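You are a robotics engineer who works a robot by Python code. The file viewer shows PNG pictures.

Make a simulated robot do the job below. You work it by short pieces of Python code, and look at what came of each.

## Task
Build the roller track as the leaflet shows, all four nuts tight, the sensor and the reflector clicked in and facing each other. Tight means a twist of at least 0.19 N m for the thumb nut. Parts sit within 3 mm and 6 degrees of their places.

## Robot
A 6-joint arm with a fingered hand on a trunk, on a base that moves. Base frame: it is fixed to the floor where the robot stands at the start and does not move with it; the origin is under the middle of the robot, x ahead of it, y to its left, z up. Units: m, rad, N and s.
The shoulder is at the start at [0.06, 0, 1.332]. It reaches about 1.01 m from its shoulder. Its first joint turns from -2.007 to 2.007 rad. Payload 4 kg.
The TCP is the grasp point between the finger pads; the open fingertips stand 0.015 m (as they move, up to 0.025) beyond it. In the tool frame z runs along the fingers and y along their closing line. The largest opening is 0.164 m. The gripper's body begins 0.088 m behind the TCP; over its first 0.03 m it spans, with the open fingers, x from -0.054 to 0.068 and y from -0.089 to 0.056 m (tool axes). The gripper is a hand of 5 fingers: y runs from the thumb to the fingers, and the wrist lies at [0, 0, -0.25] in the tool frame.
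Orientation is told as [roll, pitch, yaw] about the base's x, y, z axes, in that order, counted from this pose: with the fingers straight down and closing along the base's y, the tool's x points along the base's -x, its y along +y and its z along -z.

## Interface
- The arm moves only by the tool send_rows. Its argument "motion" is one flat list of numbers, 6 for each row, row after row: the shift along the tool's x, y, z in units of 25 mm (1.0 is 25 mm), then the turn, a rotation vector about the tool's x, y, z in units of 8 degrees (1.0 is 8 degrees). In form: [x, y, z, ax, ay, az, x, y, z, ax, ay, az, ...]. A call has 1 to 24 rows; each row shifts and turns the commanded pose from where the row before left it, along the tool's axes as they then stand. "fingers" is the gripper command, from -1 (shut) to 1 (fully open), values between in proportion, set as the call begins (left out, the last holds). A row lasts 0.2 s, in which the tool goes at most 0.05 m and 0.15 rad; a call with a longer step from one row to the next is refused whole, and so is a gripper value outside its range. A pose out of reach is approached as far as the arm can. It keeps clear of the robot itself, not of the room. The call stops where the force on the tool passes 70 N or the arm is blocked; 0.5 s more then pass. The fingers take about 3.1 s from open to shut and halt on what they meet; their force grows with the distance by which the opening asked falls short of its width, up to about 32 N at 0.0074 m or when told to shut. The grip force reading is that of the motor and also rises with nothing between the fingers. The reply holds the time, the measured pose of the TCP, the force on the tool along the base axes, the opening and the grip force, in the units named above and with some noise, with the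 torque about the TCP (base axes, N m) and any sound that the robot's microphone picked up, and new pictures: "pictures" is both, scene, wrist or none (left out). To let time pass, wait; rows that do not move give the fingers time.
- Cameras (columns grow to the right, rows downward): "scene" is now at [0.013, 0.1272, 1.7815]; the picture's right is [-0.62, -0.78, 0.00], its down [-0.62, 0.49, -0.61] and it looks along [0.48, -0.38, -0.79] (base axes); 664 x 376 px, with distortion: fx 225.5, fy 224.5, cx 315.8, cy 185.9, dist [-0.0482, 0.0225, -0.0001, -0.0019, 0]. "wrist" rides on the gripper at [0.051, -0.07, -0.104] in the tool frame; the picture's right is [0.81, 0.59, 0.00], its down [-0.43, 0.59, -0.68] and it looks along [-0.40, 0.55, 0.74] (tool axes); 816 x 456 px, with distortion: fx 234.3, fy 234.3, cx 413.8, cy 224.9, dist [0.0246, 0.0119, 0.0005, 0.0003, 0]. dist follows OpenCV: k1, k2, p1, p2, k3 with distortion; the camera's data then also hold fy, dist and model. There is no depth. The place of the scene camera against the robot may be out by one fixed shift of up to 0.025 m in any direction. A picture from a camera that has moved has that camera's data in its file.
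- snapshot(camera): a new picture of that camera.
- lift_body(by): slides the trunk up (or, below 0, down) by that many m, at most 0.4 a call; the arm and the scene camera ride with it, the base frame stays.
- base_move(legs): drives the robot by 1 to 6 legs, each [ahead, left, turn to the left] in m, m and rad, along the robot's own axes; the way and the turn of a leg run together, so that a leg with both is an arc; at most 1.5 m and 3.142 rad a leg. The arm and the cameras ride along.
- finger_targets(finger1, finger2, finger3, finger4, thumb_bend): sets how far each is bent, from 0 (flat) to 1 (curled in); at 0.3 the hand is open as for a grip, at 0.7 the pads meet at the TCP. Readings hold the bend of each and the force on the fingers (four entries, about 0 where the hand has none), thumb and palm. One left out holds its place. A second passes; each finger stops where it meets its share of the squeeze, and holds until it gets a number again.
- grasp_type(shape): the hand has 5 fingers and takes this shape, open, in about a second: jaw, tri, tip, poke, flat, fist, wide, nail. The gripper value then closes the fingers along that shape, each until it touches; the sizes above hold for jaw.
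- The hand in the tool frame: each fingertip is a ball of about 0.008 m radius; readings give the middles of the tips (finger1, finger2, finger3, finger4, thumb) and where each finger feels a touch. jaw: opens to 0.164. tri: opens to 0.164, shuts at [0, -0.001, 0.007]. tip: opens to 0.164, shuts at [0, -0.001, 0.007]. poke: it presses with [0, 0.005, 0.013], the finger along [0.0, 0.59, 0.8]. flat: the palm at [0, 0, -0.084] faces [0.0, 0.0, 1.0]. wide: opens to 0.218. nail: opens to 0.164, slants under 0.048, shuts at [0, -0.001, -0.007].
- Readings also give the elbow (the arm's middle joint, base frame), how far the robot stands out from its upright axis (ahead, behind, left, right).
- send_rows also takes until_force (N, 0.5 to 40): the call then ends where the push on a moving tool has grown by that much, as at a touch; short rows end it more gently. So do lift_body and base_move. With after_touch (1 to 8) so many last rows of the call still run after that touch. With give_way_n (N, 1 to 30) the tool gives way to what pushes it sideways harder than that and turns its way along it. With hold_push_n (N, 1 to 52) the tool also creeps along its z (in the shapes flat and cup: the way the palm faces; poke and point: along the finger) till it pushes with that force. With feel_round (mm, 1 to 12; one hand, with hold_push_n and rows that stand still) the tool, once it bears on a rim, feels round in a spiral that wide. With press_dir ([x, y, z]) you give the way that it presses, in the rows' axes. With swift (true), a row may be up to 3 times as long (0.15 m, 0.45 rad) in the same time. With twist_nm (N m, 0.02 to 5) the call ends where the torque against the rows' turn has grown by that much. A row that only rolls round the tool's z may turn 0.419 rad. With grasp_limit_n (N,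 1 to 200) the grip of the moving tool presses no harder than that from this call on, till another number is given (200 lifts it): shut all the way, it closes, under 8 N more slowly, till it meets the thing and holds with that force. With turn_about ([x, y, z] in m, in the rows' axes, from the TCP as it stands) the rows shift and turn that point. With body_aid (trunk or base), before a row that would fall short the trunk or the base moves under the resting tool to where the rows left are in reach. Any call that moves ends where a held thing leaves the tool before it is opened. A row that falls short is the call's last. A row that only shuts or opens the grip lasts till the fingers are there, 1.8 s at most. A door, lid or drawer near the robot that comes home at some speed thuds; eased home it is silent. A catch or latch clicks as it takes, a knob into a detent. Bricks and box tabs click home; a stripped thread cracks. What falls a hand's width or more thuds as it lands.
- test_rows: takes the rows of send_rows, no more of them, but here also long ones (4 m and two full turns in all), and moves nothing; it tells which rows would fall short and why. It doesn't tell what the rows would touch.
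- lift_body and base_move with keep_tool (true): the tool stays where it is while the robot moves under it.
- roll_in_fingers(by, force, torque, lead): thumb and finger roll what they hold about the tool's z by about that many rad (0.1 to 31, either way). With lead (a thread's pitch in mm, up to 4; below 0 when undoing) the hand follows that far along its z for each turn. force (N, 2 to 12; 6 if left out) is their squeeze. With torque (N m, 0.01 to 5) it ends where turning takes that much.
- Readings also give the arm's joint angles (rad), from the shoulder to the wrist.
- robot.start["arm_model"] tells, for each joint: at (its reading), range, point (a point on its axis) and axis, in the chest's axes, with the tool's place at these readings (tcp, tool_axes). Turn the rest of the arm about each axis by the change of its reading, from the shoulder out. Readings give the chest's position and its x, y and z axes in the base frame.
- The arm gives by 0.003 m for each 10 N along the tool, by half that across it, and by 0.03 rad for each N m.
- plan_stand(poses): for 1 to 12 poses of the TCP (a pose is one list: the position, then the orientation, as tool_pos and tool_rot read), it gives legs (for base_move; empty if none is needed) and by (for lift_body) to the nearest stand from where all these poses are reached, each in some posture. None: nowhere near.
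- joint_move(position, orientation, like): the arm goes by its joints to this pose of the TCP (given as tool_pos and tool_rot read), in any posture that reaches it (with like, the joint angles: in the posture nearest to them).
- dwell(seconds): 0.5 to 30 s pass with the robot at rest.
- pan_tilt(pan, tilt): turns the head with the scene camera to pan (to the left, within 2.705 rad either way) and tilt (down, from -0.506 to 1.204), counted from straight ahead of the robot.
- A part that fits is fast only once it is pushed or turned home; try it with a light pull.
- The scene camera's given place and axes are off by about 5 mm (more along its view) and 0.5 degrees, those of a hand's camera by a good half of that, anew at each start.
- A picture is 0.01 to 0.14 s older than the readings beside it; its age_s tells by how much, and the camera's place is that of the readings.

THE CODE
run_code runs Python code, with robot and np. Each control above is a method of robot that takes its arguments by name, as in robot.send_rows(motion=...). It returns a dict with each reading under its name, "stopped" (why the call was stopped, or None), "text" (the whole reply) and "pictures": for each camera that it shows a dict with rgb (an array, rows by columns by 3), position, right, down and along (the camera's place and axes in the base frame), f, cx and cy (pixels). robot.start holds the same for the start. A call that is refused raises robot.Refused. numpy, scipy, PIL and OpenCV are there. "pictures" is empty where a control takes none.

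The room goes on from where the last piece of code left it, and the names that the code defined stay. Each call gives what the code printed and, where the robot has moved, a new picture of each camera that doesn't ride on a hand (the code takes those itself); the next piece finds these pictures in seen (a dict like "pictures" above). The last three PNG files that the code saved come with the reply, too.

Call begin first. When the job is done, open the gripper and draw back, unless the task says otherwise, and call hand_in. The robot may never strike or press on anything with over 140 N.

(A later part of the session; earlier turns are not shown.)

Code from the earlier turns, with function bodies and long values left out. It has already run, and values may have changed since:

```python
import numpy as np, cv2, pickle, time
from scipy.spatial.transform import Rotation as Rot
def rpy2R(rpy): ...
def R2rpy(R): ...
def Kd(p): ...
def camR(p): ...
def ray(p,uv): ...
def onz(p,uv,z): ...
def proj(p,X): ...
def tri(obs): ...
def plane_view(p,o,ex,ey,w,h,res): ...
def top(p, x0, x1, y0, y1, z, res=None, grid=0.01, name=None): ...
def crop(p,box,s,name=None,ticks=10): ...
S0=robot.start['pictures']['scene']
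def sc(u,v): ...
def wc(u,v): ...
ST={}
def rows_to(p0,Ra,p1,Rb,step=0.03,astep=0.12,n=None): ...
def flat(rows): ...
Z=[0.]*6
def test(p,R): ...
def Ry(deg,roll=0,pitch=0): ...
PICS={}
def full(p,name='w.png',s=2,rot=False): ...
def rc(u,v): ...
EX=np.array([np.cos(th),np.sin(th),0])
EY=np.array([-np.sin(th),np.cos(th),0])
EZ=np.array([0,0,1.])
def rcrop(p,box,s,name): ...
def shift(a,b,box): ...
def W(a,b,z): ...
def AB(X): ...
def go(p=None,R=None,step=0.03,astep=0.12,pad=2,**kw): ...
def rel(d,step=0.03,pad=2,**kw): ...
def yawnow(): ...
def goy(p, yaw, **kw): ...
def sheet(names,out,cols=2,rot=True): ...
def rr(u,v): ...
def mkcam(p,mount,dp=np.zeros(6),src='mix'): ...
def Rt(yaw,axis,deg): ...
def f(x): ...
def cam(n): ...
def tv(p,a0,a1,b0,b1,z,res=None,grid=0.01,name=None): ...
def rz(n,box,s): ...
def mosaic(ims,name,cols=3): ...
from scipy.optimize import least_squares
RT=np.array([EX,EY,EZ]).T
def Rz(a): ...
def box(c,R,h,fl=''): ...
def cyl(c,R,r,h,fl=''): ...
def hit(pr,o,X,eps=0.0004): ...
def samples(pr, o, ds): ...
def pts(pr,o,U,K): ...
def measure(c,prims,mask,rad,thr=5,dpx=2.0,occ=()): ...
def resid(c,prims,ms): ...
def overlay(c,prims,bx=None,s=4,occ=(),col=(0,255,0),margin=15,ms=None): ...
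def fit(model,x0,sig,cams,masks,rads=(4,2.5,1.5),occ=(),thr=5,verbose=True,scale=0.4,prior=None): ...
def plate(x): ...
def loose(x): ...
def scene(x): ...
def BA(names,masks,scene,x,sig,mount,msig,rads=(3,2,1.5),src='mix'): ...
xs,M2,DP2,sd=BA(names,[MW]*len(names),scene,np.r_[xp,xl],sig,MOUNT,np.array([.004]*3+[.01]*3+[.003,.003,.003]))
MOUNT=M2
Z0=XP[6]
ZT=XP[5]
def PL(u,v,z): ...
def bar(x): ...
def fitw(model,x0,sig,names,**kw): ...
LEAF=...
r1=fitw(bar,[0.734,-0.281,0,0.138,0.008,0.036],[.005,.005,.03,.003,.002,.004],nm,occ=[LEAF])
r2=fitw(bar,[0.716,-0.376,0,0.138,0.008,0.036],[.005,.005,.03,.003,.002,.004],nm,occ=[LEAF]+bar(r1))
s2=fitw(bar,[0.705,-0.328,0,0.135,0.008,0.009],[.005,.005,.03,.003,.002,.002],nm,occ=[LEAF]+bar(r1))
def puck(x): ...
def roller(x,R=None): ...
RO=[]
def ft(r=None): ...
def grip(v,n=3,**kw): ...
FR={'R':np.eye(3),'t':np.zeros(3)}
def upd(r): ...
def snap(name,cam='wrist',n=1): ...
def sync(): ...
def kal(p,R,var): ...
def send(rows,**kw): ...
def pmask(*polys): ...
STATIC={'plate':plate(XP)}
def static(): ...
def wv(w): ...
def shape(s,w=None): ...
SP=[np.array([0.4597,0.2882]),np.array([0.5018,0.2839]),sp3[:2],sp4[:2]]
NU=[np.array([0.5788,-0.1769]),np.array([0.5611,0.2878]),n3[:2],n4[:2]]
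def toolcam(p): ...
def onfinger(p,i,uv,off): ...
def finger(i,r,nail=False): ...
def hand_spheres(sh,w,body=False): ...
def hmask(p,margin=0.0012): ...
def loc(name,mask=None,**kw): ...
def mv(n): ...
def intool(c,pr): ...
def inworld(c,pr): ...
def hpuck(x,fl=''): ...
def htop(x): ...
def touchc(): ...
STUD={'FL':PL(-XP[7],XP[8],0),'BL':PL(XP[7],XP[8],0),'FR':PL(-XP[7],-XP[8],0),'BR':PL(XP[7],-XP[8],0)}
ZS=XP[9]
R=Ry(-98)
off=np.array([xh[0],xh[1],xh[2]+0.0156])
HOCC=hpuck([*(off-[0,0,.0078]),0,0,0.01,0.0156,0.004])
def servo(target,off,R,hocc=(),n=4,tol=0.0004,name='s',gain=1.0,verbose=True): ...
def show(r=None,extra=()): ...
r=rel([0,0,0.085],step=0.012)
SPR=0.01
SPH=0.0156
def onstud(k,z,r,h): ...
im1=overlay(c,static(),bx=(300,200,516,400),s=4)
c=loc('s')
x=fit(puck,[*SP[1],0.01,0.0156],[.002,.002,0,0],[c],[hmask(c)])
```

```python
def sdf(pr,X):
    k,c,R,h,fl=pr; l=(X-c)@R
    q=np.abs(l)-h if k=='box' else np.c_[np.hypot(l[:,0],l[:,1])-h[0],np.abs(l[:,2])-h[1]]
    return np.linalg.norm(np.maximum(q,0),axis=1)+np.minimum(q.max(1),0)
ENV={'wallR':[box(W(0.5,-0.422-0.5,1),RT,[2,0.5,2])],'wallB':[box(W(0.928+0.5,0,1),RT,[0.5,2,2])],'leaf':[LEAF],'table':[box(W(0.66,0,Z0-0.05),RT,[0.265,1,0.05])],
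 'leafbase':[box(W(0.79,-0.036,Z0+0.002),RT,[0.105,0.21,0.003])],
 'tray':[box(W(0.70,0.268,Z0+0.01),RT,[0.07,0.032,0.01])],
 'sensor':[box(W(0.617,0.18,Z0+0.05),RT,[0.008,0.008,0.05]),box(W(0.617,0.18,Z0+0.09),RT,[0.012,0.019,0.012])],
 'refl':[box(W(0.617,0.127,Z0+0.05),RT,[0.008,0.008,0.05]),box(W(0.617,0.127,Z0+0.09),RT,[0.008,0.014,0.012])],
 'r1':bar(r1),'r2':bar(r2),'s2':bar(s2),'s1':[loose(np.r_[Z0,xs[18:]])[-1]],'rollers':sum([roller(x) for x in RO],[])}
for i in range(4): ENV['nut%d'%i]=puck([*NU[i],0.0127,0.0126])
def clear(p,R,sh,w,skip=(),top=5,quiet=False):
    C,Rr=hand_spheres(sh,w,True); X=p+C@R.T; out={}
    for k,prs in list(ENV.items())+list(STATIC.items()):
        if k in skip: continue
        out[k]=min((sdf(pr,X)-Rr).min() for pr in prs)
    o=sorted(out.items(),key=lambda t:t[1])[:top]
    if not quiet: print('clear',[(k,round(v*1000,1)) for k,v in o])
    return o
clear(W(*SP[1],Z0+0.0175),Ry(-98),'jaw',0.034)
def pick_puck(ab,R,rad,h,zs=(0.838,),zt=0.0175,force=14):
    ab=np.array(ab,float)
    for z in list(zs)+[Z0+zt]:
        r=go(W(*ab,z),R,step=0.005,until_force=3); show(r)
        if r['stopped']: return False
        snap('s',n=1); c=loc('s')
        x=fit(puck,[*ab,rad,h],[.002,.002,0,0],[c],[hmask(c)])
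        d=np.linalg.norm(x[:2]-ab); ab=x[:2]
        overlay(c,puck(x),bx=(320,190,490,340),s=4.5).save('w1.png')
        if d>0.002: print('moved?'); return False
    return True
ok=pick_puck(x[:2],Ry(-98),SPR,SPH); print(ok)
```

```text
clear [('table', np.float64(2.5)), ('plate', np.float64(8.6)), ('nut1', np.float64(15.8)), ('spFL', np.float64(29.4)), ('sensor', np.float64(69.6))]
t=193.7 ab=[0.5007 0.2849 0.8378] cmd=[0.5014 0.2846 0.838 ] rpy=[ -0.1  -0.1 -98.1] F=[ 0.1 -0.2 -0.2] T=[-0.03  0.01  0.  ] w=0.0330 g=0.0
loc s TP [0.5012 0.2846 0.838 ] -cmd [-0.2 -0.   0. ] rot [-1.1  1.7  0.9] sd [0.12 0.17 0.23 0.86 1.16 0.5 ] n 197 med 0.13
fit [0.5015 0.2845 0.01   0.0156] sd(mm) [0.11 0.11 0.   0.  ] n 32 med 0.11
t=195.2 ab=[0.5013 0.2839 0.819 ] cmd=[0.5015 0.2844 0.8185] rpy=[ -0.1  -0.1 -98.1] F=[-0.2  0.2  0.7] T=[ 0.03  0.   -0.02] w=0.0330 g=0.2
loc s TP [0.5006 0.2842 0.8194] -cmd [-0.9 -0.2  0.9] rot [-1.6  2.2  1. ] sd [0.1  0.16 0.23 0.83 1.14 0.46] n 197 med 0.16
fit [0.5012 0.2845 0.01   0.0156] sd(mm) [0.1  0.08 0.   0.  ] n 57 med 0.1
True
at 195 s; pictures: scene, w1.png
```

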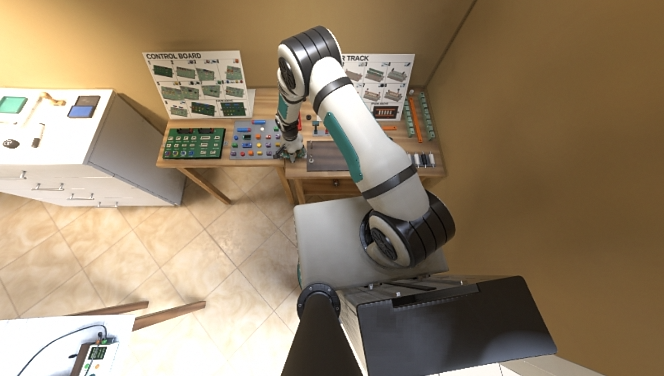

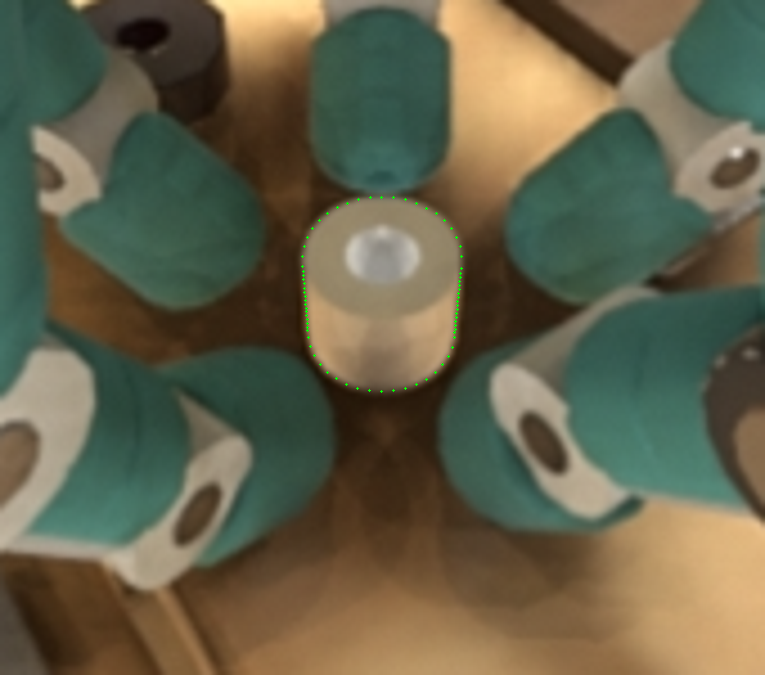

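```python
def held_spacer(name='w2.png'):
    p=snap('g2',n=3); t=toolcam(p); tc=touchc()
    xh=fit(htop,[tc[0],tc[1],0.0015,0.01,0.0042],[.0007,.0007,.001,0,0.0002],[t],[None],rads=(2.5,1.5,1.2),thr=3); print('touch centre',tc)
    overlay(t,htop(xh),bx=(360,200,450,290),s=8).save(name)
    off=np.array([xh[0],xh[1],xh[2]+SPH]); return off,hpuck([*(off-[0,0,.0078]),0,0,0.01,SPH,0.004])
r=grip(-1,n=5,grasp_limit_n=12); show(r,['finger forces'])
r=rel([0,0,0.02],step=0.006); r=rel([0,0,0.09],step=0.02); show(r)
off,HOCC=held_spacer()
R=Ry(-98)
clear(STUD['FR']+EZ*(ZT+0.018),R,'jaw',0.034)
show(go(STUD['FR']+EZ*(ZS+0.03)-R@off,R,step=0.03))
show(go(STUD['FR']+EZ*(ZS+0.005)-R@off,R,step=0.008))
c=servo(STUD['FR']+EZ*(ZS+0.004),off,R,HOCC,n=4,gain=0.8,tol=0.0005)
overlay(c,static(),bx=(200,100,616,456),s=3).save('w1.png')
```

```text
t=197.0 ab=[0.5012 0.2838 0.819 ] cmd=[0.5008 0.2843 0.8191] rpy=[ -0.1  -0.1 -98.1] F=[-0.1  0.1  0.1] T=[ 0.01 -0.04  0.  ] w=0.0120 g=11.6 | finger forces: [9.6, 12.2, 11.9, 10.2, 13.1, 0.1]
t=200.0 ab=[0.4982 0.2831 0.9284] cmd=[0.5005 0.2841 0.929 ] rpy=[  0.   -0.1 -98.4] F=[-0.5 -0.   0.2] T=[ 0.04  0.02 -0.02] w=0.0119 g=12.3
fit [0.0001 0.0021 0.0019 0.01   0.0042] sd(mm) [0.29 0.38 0.55 0.   0.11] n 50 med 0.2
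touch centre [-0.0002  0.0016  0.007 ]
clear [('plate', np.float64(3.0)), ('table', np.float64(11.4)), ('rollers', np.float64(35.6)), ('nut0', np.float64(104.4)), ('s1', np.float64(129.6))]
t=202.9 ab=[ 0.4612 -0.0533  0.9269] cmd=[ 0.4604 -0.0535  0.9271] rpy=[  0.    0.  -98.4] F=[ 0.1 -0.6 -0.2] T=[-0.05 -0.03 -0.01] w=0.0109 g=12.4
t=204.4 ab=[ 0.4582 -0.0551  0.9026] cmd=[ 0.4592 -0.0542  0.9023] rpy=[  0.   -0.1 -98.4] F=[-0.2  0.1 -0.5] T=[-0.01  0.02  0.05] w=0.0108 g=12.3
 servo err mm [ 1.33  1.41 -1.03] rot mrad [ 1.2 -0.3  7. ] reading-vision [-0.1  0.1  0.4]
 servo err mm [ 0.44 -0.43 -0.39] rot mrad [ 1.4 -0.1  6.7] reading-vision [-0.6 -0.   0.4]
 servo err mm [-0.4   0.17  0.27] rot mrad [ 2.  -0.2  7. ] reading-vision [-0.3 -0.4  0.1]
at 206 s; pictures: scene, w2.png, w1.png
```

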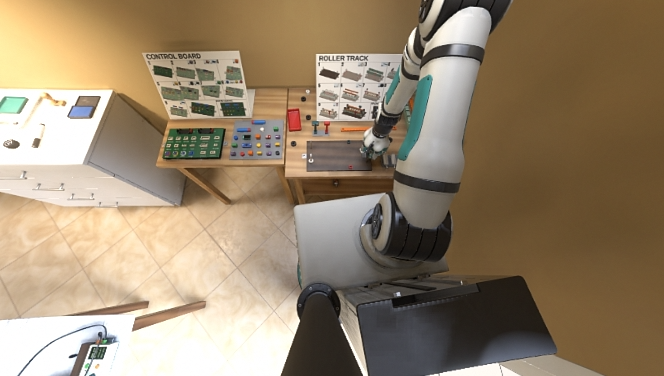

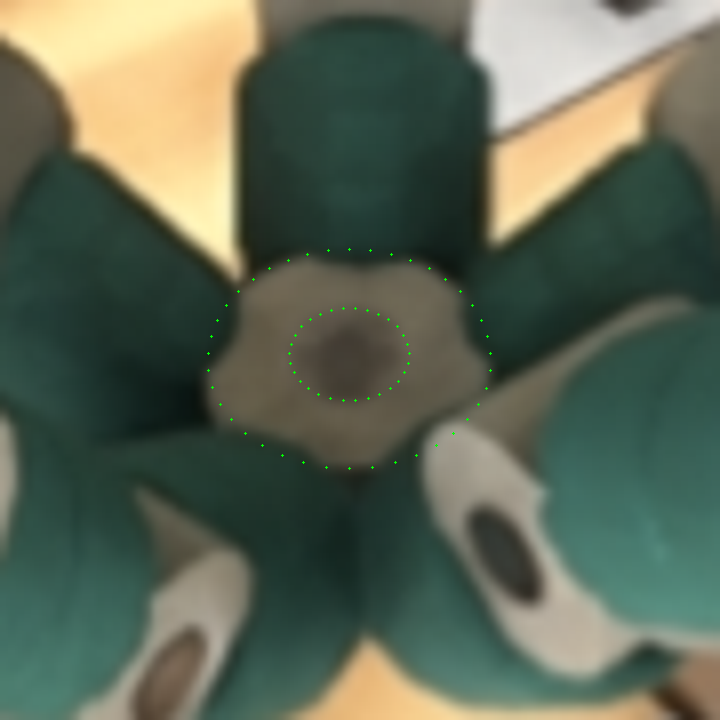

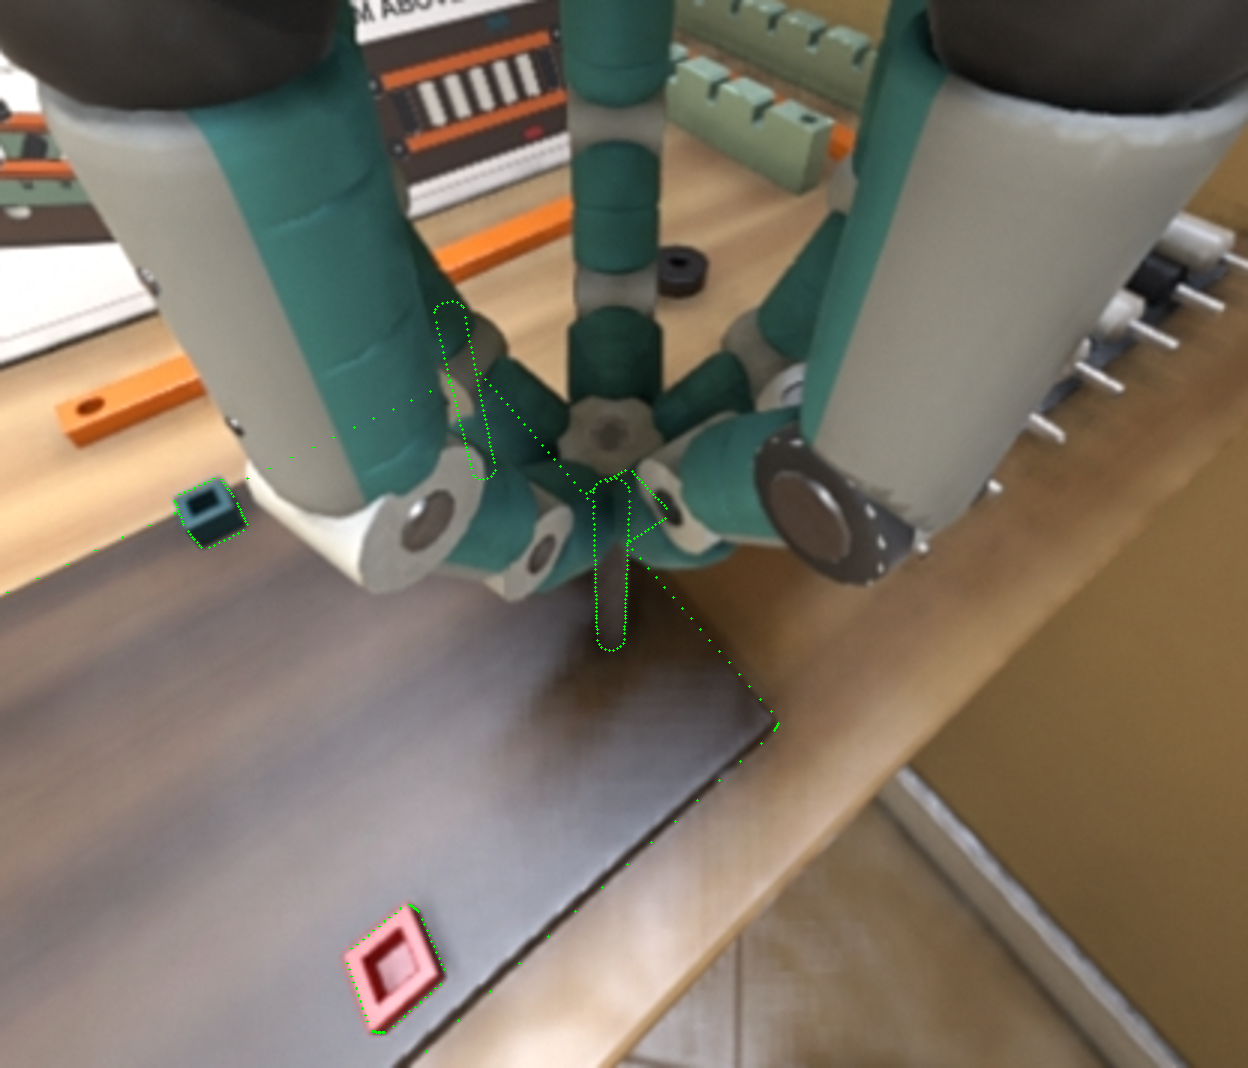

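```python
def put_spacer(k,off,HOCC,R):
    r=rel([0,0,-0.011],step=0.001,until_force=3); show(r)
    if r['stopped']: return False
    r=go(STUD[k]+EZ*(ZT+0.005)-R@off,None,step=0.004,until_force=5); show(r)
    if r['stopped']: return False
    r=rel([0,0,-0.008],step=0.001,until_force=2.5); show(r)
    if not r['stopped']: return False
    r=grip(wv(0.032),n=5); show(r)
    r=rel([0,0,0.088],step=0.012,until_force=6); show(r)
    if r['stopped']: return False
    snap('s',n=2); c=loc('s')
    STATIC['sp'+k]=onstud(k,ZT,SPR,SPH)
    overlay(c,static(),bx=(300,200,516,400),s=4).save('w1.png'); return True
print(put_spacer('FR',off,HOCC,R))
```

```text
t=209.2 ab=[ 0.4598 -0.053   0.8896] cmd=[ 0.46   -0.0538  0.8899] rpy=[  0.   -0.1 -98.3] F=[-0.3  0.6 -0. ] T=[-0.    0.01  0.  ] w=0.0106 g=12.1
t=212.9 ab=[ 0.4586 -0.0548  0.8319] cmd=[ 0.4595 -0.0538  0.8319] rpy=[  0.   -0.1 -98.3] F=[ 0.2  0.2 -0. ] T=[-0.    0.01  0.01] w=0.0108 g=12.1
t=214.4 ab=[ 0.4586 -0.0546  0.8284] cmd=[ 0.4586 -0.0546  0.8284] rpy=[  0.   -0.1 -98.3] F=[-0.3  1.6  0.1] T=[ 0.01 -0.02 -0.02] w=0.0108 g=11.3 STOP: stopped in row 5: the force on the tool changed by as much as was asked
t=216.6 ab=[ 0.4584 -0.0551  0.8283] cmd=[ 0.4586 -0.0546  0.8284] rpy=[ -0.1  -0.1 -98.5] F=[0.  0.4 0.5] T=[-0.01 -0.    0.  ] w=0.0340 g=0.0
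t=220.8 ab=[ 0.4581 -0.0529  0.916 ] cmd=[ 0.4583 -0.0537  0.9162] rpy=[  0.   -0.1 -98.4] F=[-0.1  0.2  0.1] T=[0.02 0.   0.01] w=0.0340 g=0.1
loc s TP [ 0.4597 -0.0531  0.9163] -cmd [1.4 0.6 0.1] rot [ 0.2  0.4 -1.5] sd [0.15 0.16 0.32 1.25 1.3  1.17] n 202 med 0.23
True
at 221 s; pictures: scene, w1.png
```

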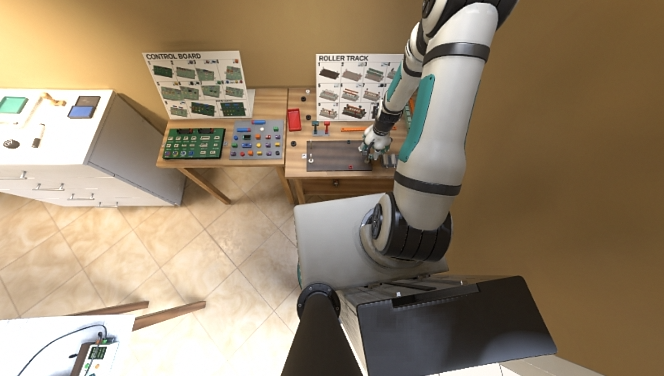

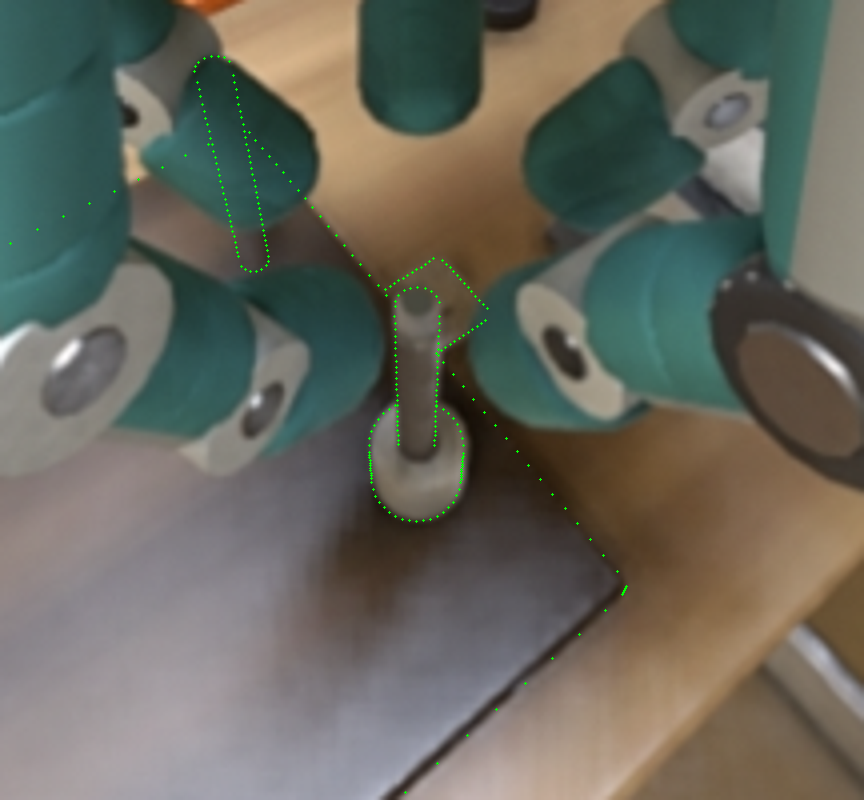

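```python
show(rel([0,0,0.07],step=0.02))
show(go(W(0.38,0.10,1.0),Ry(-62)))
shape('wide'); send([Z]*2)
r=upd(robot.base_move(legs=[[0.108,-0.0556,0.0]])); sync(); show(r,['robot x, y, heading','joint angles'])
r=send([Z]*3); sync()
snap('m0',n=2); c=loc('m0',rads=(8,4,2,1.5),ps=(0.005,0.01),update=False)
overlay(c,static(),bx=(150,100,666,456),s=3).save('w1.png')
```

```text
t=222.2 ab=[ 0.4586 -0.0556  0.9859] cmd=[ 0.4595 -0.0535  0.9863] rpy=[  0.   -0.1 -98.4] F=[-0.2 -0.2  0.3] T=[-0.02 -0.03  0.01] w=0.0340 g=0.1
t=224.2 ab=[0.3759 0.0987 1.0018] cmd=[0.3785 0.0995 1.0006] rpy=[  0.4   0.1 -61.7] F=[-0.2  0.4  0.3] T=[-0.02 -0.01  0.02] w=0.0340 g=0.0
t=227.8 ab=[0.4911 0.0586 1.0001] cmd=[0.4911 0.0586 1.0001] rpy=[  0.5   0.1 -61.5] F=[-1.   0.1 -0.3] T=[-0.    0.03  0.  ] w=0.2178 g=0.1 | joint angles: [-0.131, 0.45, 0.0, 2.44, 0.019, 0.244, -0.38] | robot x, y, heading: [0.1087, -0.0552, 0.002]
loc m0 TP [0.4925 0.0601 1.0004] -cmd [1.3 1.5 0.4] rot [-1.6  0.4 -0.1] sd [0.29 0.41 0.19 1.71 1.61 0.67] n 480 med 0.16
at 228 s; pictures: scene, w1.png
```

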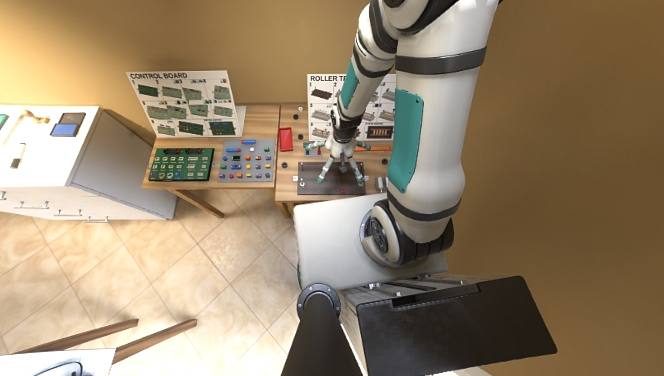

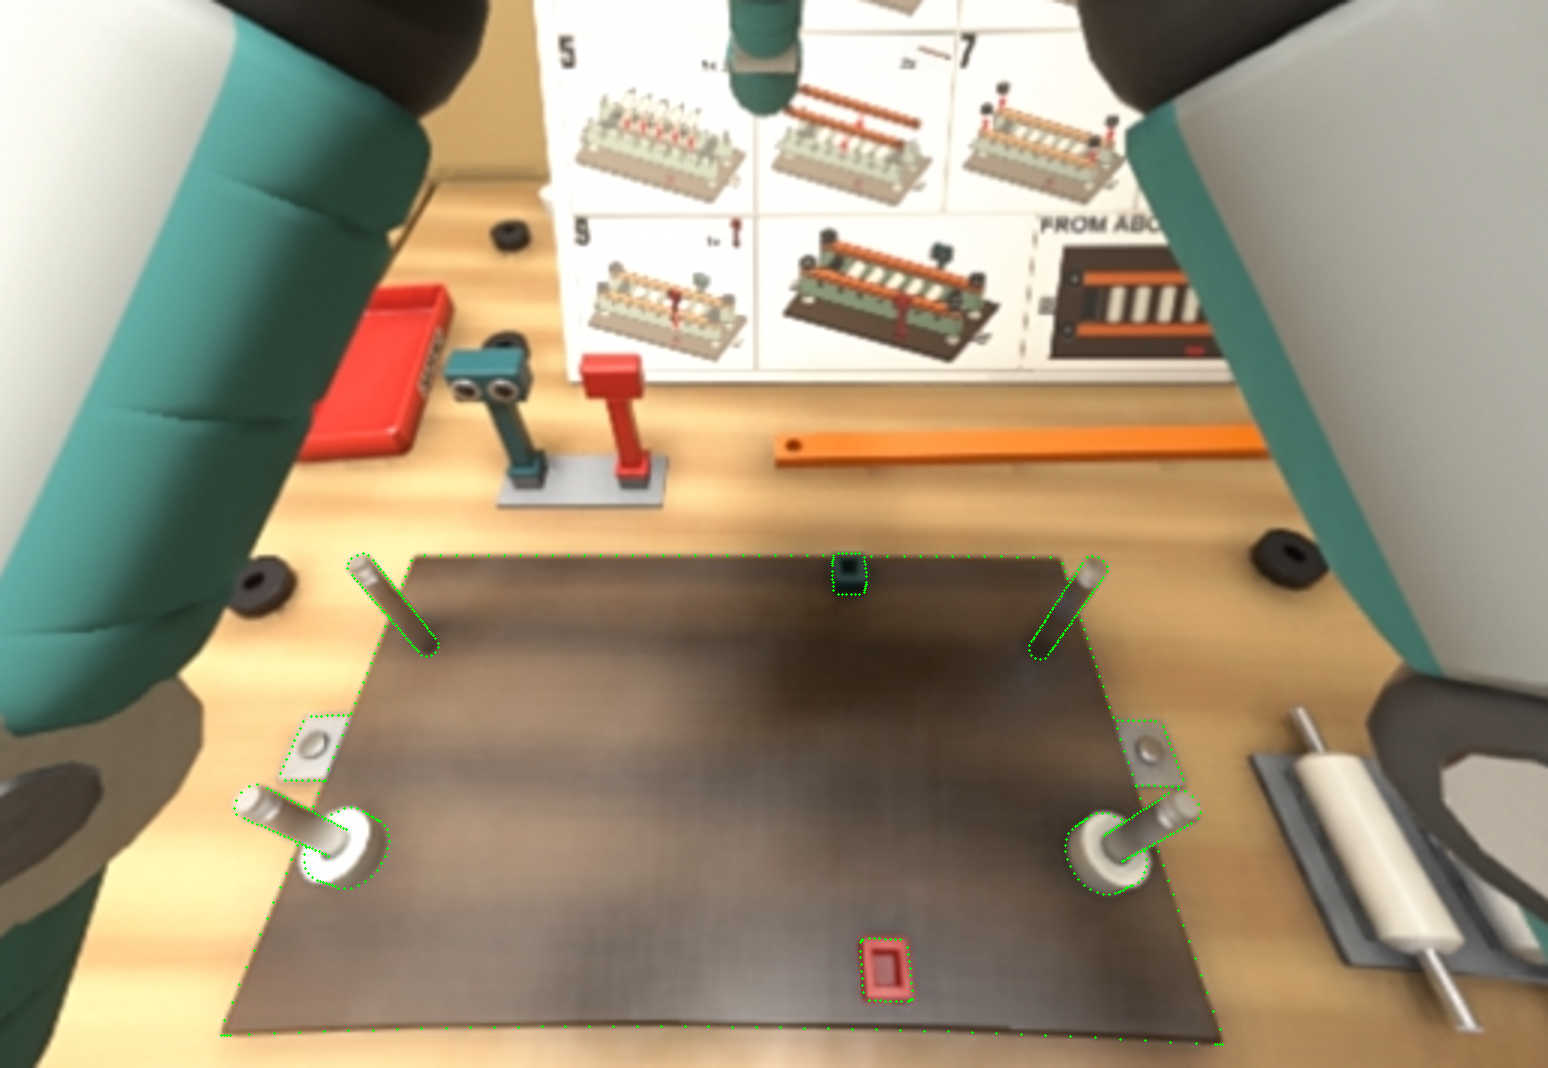

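```python
def reframe(names):
    # fit a small yaw+shift between readings and the world from located pictures
    P=[];Q=[];dR=[]
    for n in names:
        c=cam(n); d=mkcam(PICS[n],MOUNT); P.append(d['position']);Q.append(c['position']); dR.append(Rot.from_matrix(c['TR']@d['TR'].T).as_rotvec())
    P=np.array(P);Q=np.array(Q);dR=np.array(dR); m=P.mean(0)
    def f(x): return np.r_[(((P-m)@Rz(x[3]).T+m+x[:3]-Q)/0.0006).ravel(),(dR[:,2]-x[3])/0.0012,x[2]/0.0005]
    x=least_squares(f,np.zeros(4),x_scale=0.001).x; print('reframe',x,'res',np.round(f(x)[:3*len(P)]*0.6,1))
    Rr=Rz(x[3]); t=m+x[:3]-Rr@m
    FR['t']=Rr@FR['t']+t; FR['R']=Rr@FR['R']; upd(ST['r']); sync()
nm=['m0']
for i,(a,b,z,y) in enumerate([(0.52,-0.08,0.98,-10),(0.52,0.05,0.98,-152),(0.54,0.2,0.98,-130)]):
    r=goy(W(a,b,z),y,pad=3); snap('m%d'%(i+1),n=2); loc('m%d'%(i+1),rads=(6,3,1.5),ps=(0.003,0.003),update=False); nm.append('m%d'%(i+1))
reframe(nm)
clear(W(0.68,0.30,0.99),Ry(-75),'wide',0.2); clear(W(0.76,0.33,0.99),Ry(-115),'wide',0.2)
show(goy(W(0.56,0.30,0.99),-75))
show(go(W(0.68,0.30,0.99),Ry(-75))); snap('n0',n=3)
show(go(W(0.75,0.33,0.99),Ry(-115)),['joint angles']); snap('n1',n=3)
full(PICS['n0'],'w1.png',rot=True);full(PICS['n1'],'w2.png',rot=True)
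```

```text
loc m1 TP [ 0.5225 -0.0792  0.9786] -cmd [ 2.2  0.1 -0.5] rot [ 0.1 -1.2  1. ] sd [0.27 0.25 0.36 1.59 1.64 0.75] n 390 med 0.16
loc m2 TP [0.5208 0.0508 0.9797] -cmd [ 0.3  0.2 -0.5] rot [-2.  -0.1 -0. ] sd [0.41 0.47 0.36 2.16 2.22 1.28] n 304 med 0.15
loc m3 TP [0.5406 0.2011 0.9818] -cmd [0.5 0.6 1.3] rot [-2.2  0.2 -0.1] sd [0.25 0.21 0.38 1.39 1.54 0.56] n 515 med 0.18
reframe [ 0.0002  0.0003 -0.0001  0.0003] res [-0.9 -0.7 -0.1  0.   0.3 -0.2  0.3  0.2  0.7  0.5  0.2 -0.3]
clear [('leaf', np.float64(84.1)), ('sensor', np.float64(107.6)), ('refl', np.float64(116.9)), ('wallB', np.float64(125.0)), ('plate', np.float64(127.5))]
clear [('wallB', np.float64(48.4)), ('leaf', np.float64(59.1)), ('sensor', np.float64(113.7)), ('refl', np.float64(142.6)), ('tray', np.float64(172.1))]
t=240.0 ab=[0.5603 0.3011 0.9888] cmd=[0.5602 0.3007 0.9893] rpy=[  0.1  -0.3 -74.9] F=[ 0.3 -0.1  0.1] T=[-0.02 -0.02 -0.02] w=0.2178 g=0.1
t=241.4 ab=[0.6799 0.2969 0.9902] cmd=[0.68   0.2987 0.9901] rpy=[  0.1   0.2 -75.1] F=[ 0.5  0.  -0.3] T=[-0.03  0.01  0.02] w=0.2178 g=0.0
t=243.1 ab=[0.7492 0.331  0.9896] cmd=[0.7497 0.3304 0.9899] rpy=[   0.3    0.  -115.2] F=[ 0.   0.3 -0.1] T=[0.04 0.03 0.05] w=0.2178 g=0.2 | joint angles: [-0.417, 1.089, 0.0, 1.143, -0.005, 0.904, 0.864]
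at 243 s; pictures: scene, w1.png, w2.png
```

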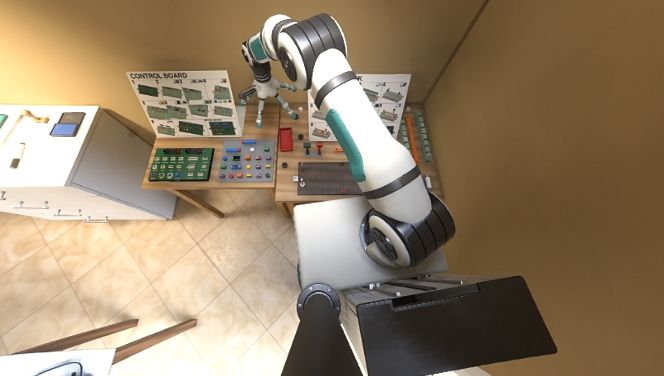

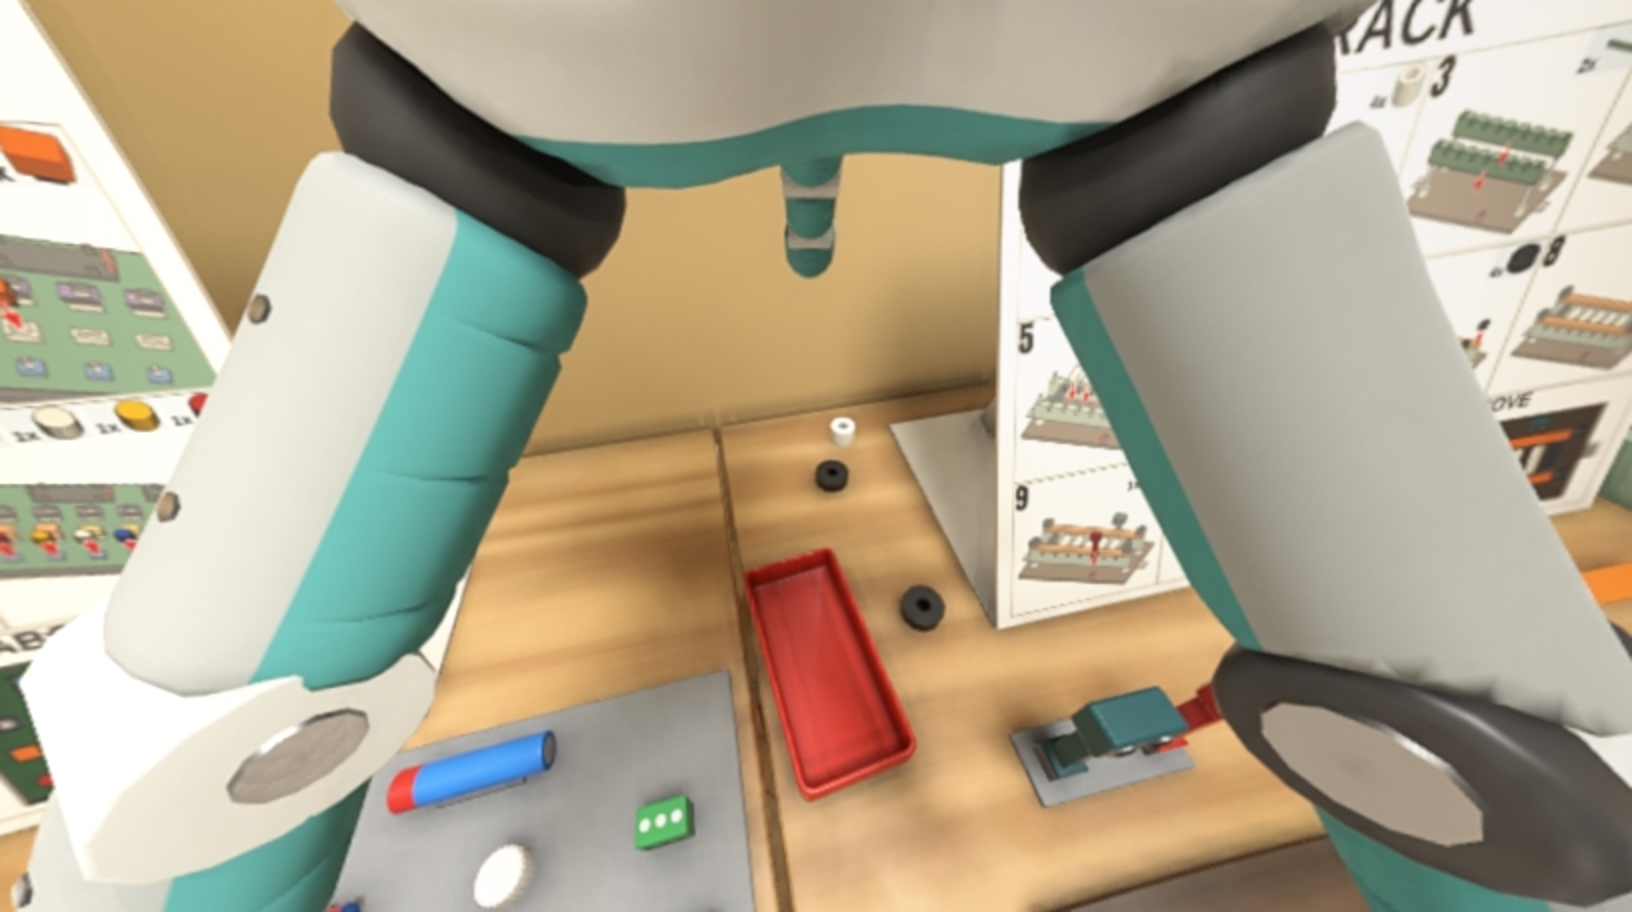

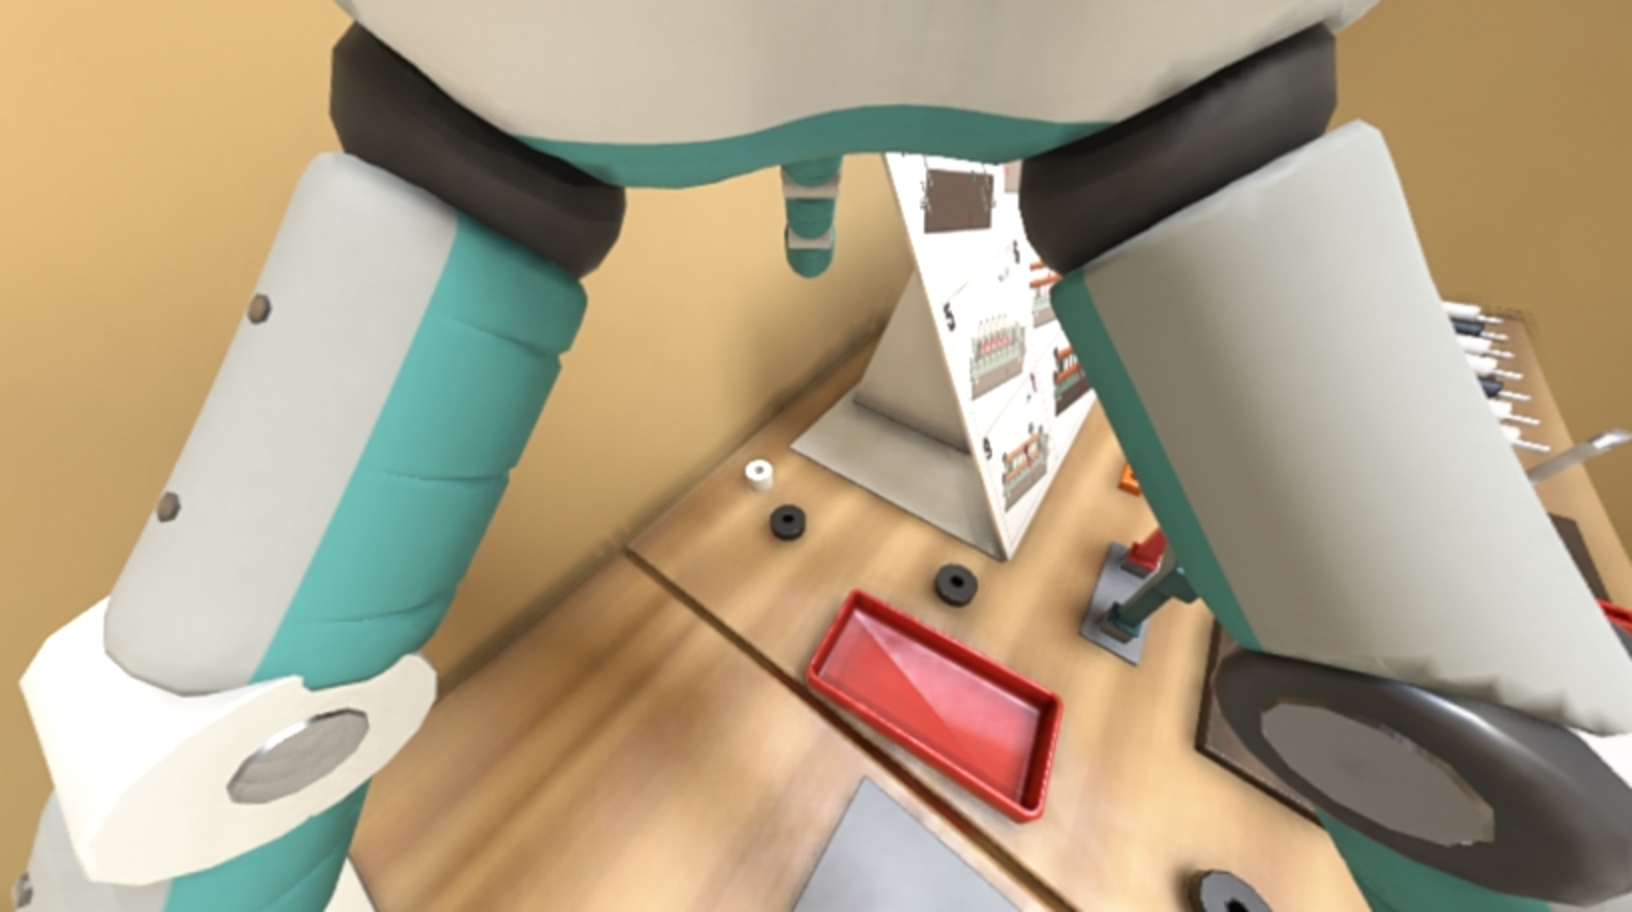

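```python
for n,uvs in [('n0',[(722,428),(560,450),(980,385),(891,425),(999,628),(985,425)]),('n1',[(628,548),(450,690),(800,405),(791,446),(1008,560),(855,402),(965,452)])]:
    print(n,[AB(onz(cam(n),rc(*uv),Z0)) for uv in uvs])
sp3=fitw(puck,[0.8811,0.222,0.01,0.0156],[.005,.005,0,0],['c2','n0','n1'],rads=(2.5,1.5))
n4=fitw(puck,[0.8342,0.2444,0.0127,0.0126],[.005,.005,0,0],['c2','n0','n1'],rads=(2.5,1.5))
n3=fitw(puck,[0.7147,0.2173,0.0127,0.0126],[.005,.005,0,0],['c2','n0','n1'],rads=(2.5,1.5))
SP[2]=sp3[:2];NU[3]=n4[:2];NU[2]=n3[:2]
print('leaf TL',AB(tri([(cam('b2'),rc(211,91)),(S0,sc(192,265))])[0]))
print('leaf TR',AB(tri([(cam('b1'),rc(1438,60)),(cam('a2'),rc(1011,228))])[0]))
mosaic([overlay(cam(n),[box(LEAF[1],LEAF[2],LEAF[3])]+ENV['tray']+ENV['sensor']+ENV['refl'],bx=(0,0,816,456),s=1.15) for n in['n0','n1','b2','d2']],'w1.png',2)
```

```text
n0 [array([0.9195, 0.3233, 0.8009]), array([0.9235, 0.4619, 0.8009]), array([0.9227, 0.0692, 0.8009]), array([0.8883, 0.1736, 0.8009]), array([0.6952, 0.1722, 0.8009]), array([0.8688, 0.0917, 0.8009])]
n1 [array([0.9158, 0.3265, 0.8009]), array([0.9202, 0.4472, 0.8009]), array([0.9128, 0.1261, 0.8009]), array([0.8857, 0.1746, 0.8009]), array([0.6936, 0.1727, 0.8009]), array([0.8732, 0.0912, 0.8009]), array([0.7614, 0.0914, 0.8009])]
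fit [0.8806 0.222  0.01   0.0156] sd(mm) [0.34 0.24 0.   0.  ] n 71 med 0.23
fit [0.8346 0.2437 0.0127 0.0126] sd(mm) [0.26 0.2  0.   0.  ] n 90 med 0.33
fit [0.7148 0.2167 0.0127 0.0126] sd(mm) [0.17 0.16 0.   0.  ] n 105 med 0.37
leaf TL [0.8433 0.1659 1.073 ]
leaf TR [ 0.8444 -0.2436  1.0648]
at 243 s; pictures: w1.png
```

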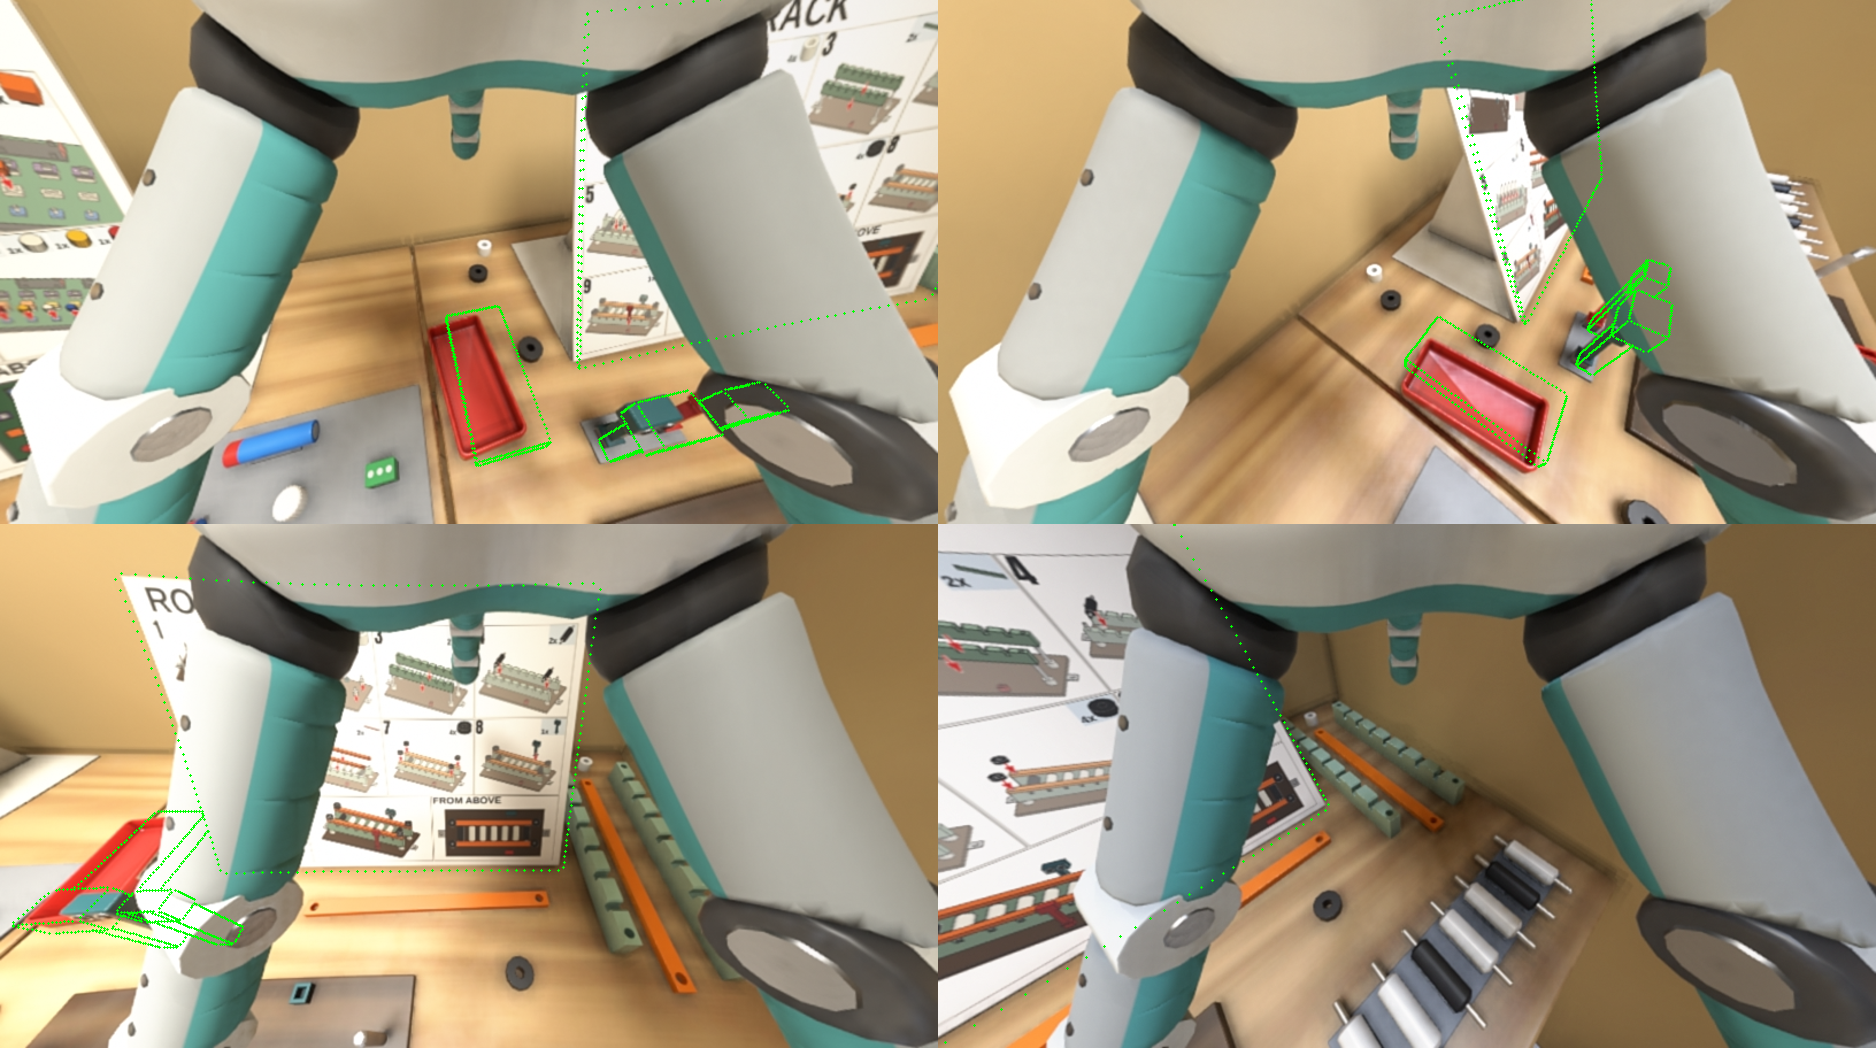

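```python
lu=W(0.843-0.692,0,1.068-0.803); ll=np.linalg.norm(lu); lu/=ll
LEAF=box(W((0.843+0.692)/2,-0.0355,(1.068+0.803)/2),np.array([np.cross(-EY,lu),-EY,lu]).T,[0.002,0.209,ll/2+0.002],'O')
ENV['leaf']=[LEAF]; ENV['tray']=[box(W(0.70,0.284,Z0+0.009),RT,[0.063,0.03,0.009])]; ENV['wallB']=[box(W(0.925+0.5,0,1),RT,[0.5,2,2])]
ENV['prop']=[box(W(0.82,-0.036,Z0+0.06),RT,[0.055,0.128,0.06])]
def Rtl(yaw,la,lb): # lean the wrist by la deg toward +a and lb deg toward +b
    return Rot.from_rotvec(np.radians(la)*EY-np.radians(lb)*EX).as_matrix()@Ry(yaw)
def lowest(R,sh,w):
    C,Rr=hand_spheres(sh,w); return ((C@R.T)[:,2]-Rr).min()
for yaw in(-98,-110,-86):
  for la,lb in[(-12,4),(-14,6),(-16,8),(-18,6)]:
    R=Rtl(yaw,la,lb); zc=Z0+0.001-lowest(R,'jaw',0.029); p=W(*SP[2],0)-R[:,2]*0.007; p[2]=zc
    print(yaw,la,lb,'ballz',round((zc+R[2,2]*0.007-Z0)*1000,1),[(k,round(v*1000,1)) for k,v in clear(p,R,'jaw',0.029,skip=('table',),quiet=True,top=4)])
R=Rtl(-98,-16,7); test(FR['R'].T@(W(*SP[2],0.82)-FR['t']),R)
```

```text
-98 -12 4 ballz 13.7 [('wallB', np.float64(-0.6)), ('nut3', np.float64(4.6)), ('leaf', np.float64(16.6)), ('leafbase', np.float64(17.9))]
-98 -14 6 ballz 14.4 [('wallB', np.float64(1.1)), ('nut3', np.float64(3.9)), ('leafbase', np.float64(19.0)), ('leaf', np.float64(23.2))]
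-98 -16 8 ballz 15.2 [('wallB', np.float64(2.8)), ('nut3', np.float64(3.2)), ('leafbase', np.float64(20.0)), ('leaf', np.float64(29.1))]
-98 -18 6 ballz 15.9 [('nut3', np.float64(3.1)), ('wallB', np.float64(4.9)), ('leafbase', np.float64(19.4)), ('leaf', np.float64(21.4))]
-110 -12 4 ballz 13.9 [('wallB', np.float64(-6.2)), ('nut3', np.float64(0.3)), ('leaf', np.float64(16.6)), ('leafbase', np.float64(19.1))]
-110 -14 6 ballz 14.8 [('wallB', np.float64(-4.4)), ('nut3', np.float64(-0.4)), ('leafbase', np.float64(20.1)), ('leaf', np.float64(23.2))]
-110 -16 8 ballz 15.7 [('wallB', np.float64(-2.6)), ('nut3', np.float64(-1.2)), ('leafbase', np.float64(21.0)), ('leaf', np.float64(29.0))]
-110 -18 6 ballz 16.3 [('nut3', np.float64(-1.4)), ('wallB', np.float64(-0.5)), ('leafbase', np.float64(20.2)), ('leaf', np.float64(21.4))]
-86 -12 4 ballz 13.2 [('wallB', np.float64(-5.8)), ('nut3', np.float64(8.9)), ('leaf', np.float64(16.7)), ('leafbase', np.float64(17.5))]
-86 -14 6 ballz 13.8 [('wallB', np.float64(-3.8)), ('nut3', np.float64(8.2)), ('leafbase', np.float64(18.7)), ('leaf', np.float64(23.2))]
-86 -16 8 ballz 14.8 [('wallB', np.float64(-1.7)), ('nut3', np.float64(7.7)), ('leafbase', np.float64(19.9)), ('leaf', np.float64(29.1))]
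-86 -18 6 ballz 15.3 [('wallB', np.float64(0.3)), ('nut3', np.float64(7.7)), ('leafbase', np.float64(19.4)), ('leaf', np.float64(21.5))]
every row is in reach
fingertips at the last pose, as now bent (base frame): [[0.882, 0.212, 0.807], [1.001, 0.154, 0.848], [0.981, 0.019, 0.864], [0.849, -0.008, 0.833], [0.788, 0.111, 0.8]]
at 243 s; pictures: scene
```

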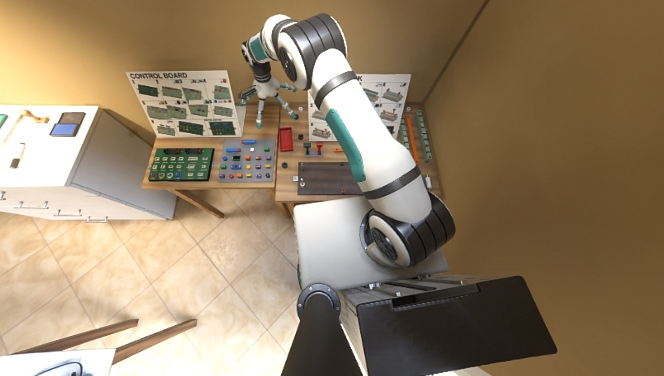

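```python
shape('jaw',0.029)
R=Rtl(-98,-14,5)
show(go(W(0.83,0.26,0.90),R,step=0.02))
show(go(W(0.86,0.235,0.865),R,step=0.01,until_force=3))
r=rel(EX*0.04,step=0.0015,until_force=1.5); show(r,['finger forces','touch'])
C,Rr=hand_spheres('jaw',0.029,True); print('model max a',(AB(ST['p']+C@ST['R'].T)[:,0]+Rr).max())
snap('s',n=2)
show(rel(-EX*0.012,step=0.004))
full(PICS['s'],'w1.png',rot=True)
```

```text
t=251.9 ab=[0.83   0.2582 0.8982] cmd=[0.83   0.2593 0.8993] rpy=[ 13.9  -4.8 -98.5] F=[ 0.2  0.1 -0.3] T=[-0.02  0.02  0.04] w=0.0287 g=0.1
t=254.6 ab=[0.8586 0.2344 0.8641] cmd=[0.8596 0.2348 0.8647] rpy=[ 13.9  -4.6 -98.5] F=[-0.2 -0.2  0.2] T=[0.02 0.   0.01] w=0.0287 g=0.0
t=258.7 ab=[0.8845 0.2347 0.8657] cmd=[0.8845 0.2347 0.8657] rpy=[ 13.9  -4.6 -98.5] F=[-0.2  0.3  0.5] T=[-0.   -0.05  0.02] w=0.0287 g=0.0 STOP: stopped in row 18: the force on the tool changed by as much as was asked | finger forces: [0.0, 0.3, 0.1, 0.0, 0.1, 0.0] | touch: [None, [0.0319, 0.0533, -0.0358], None, None, None]
model max a 0.9294896929555856
t=259.7 ab=[0.8715 0.236  0.865 ] cmd=[0.872  0.2354 0.8654] rpy=[ 13.9  -4.6 -98.5] F=[ 0.1 -0.4  0.3] T=[-0.01 -0.04  0.  ] w=0.0287 g=0.1
at 260 s; pictures: scene, w1.png
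```

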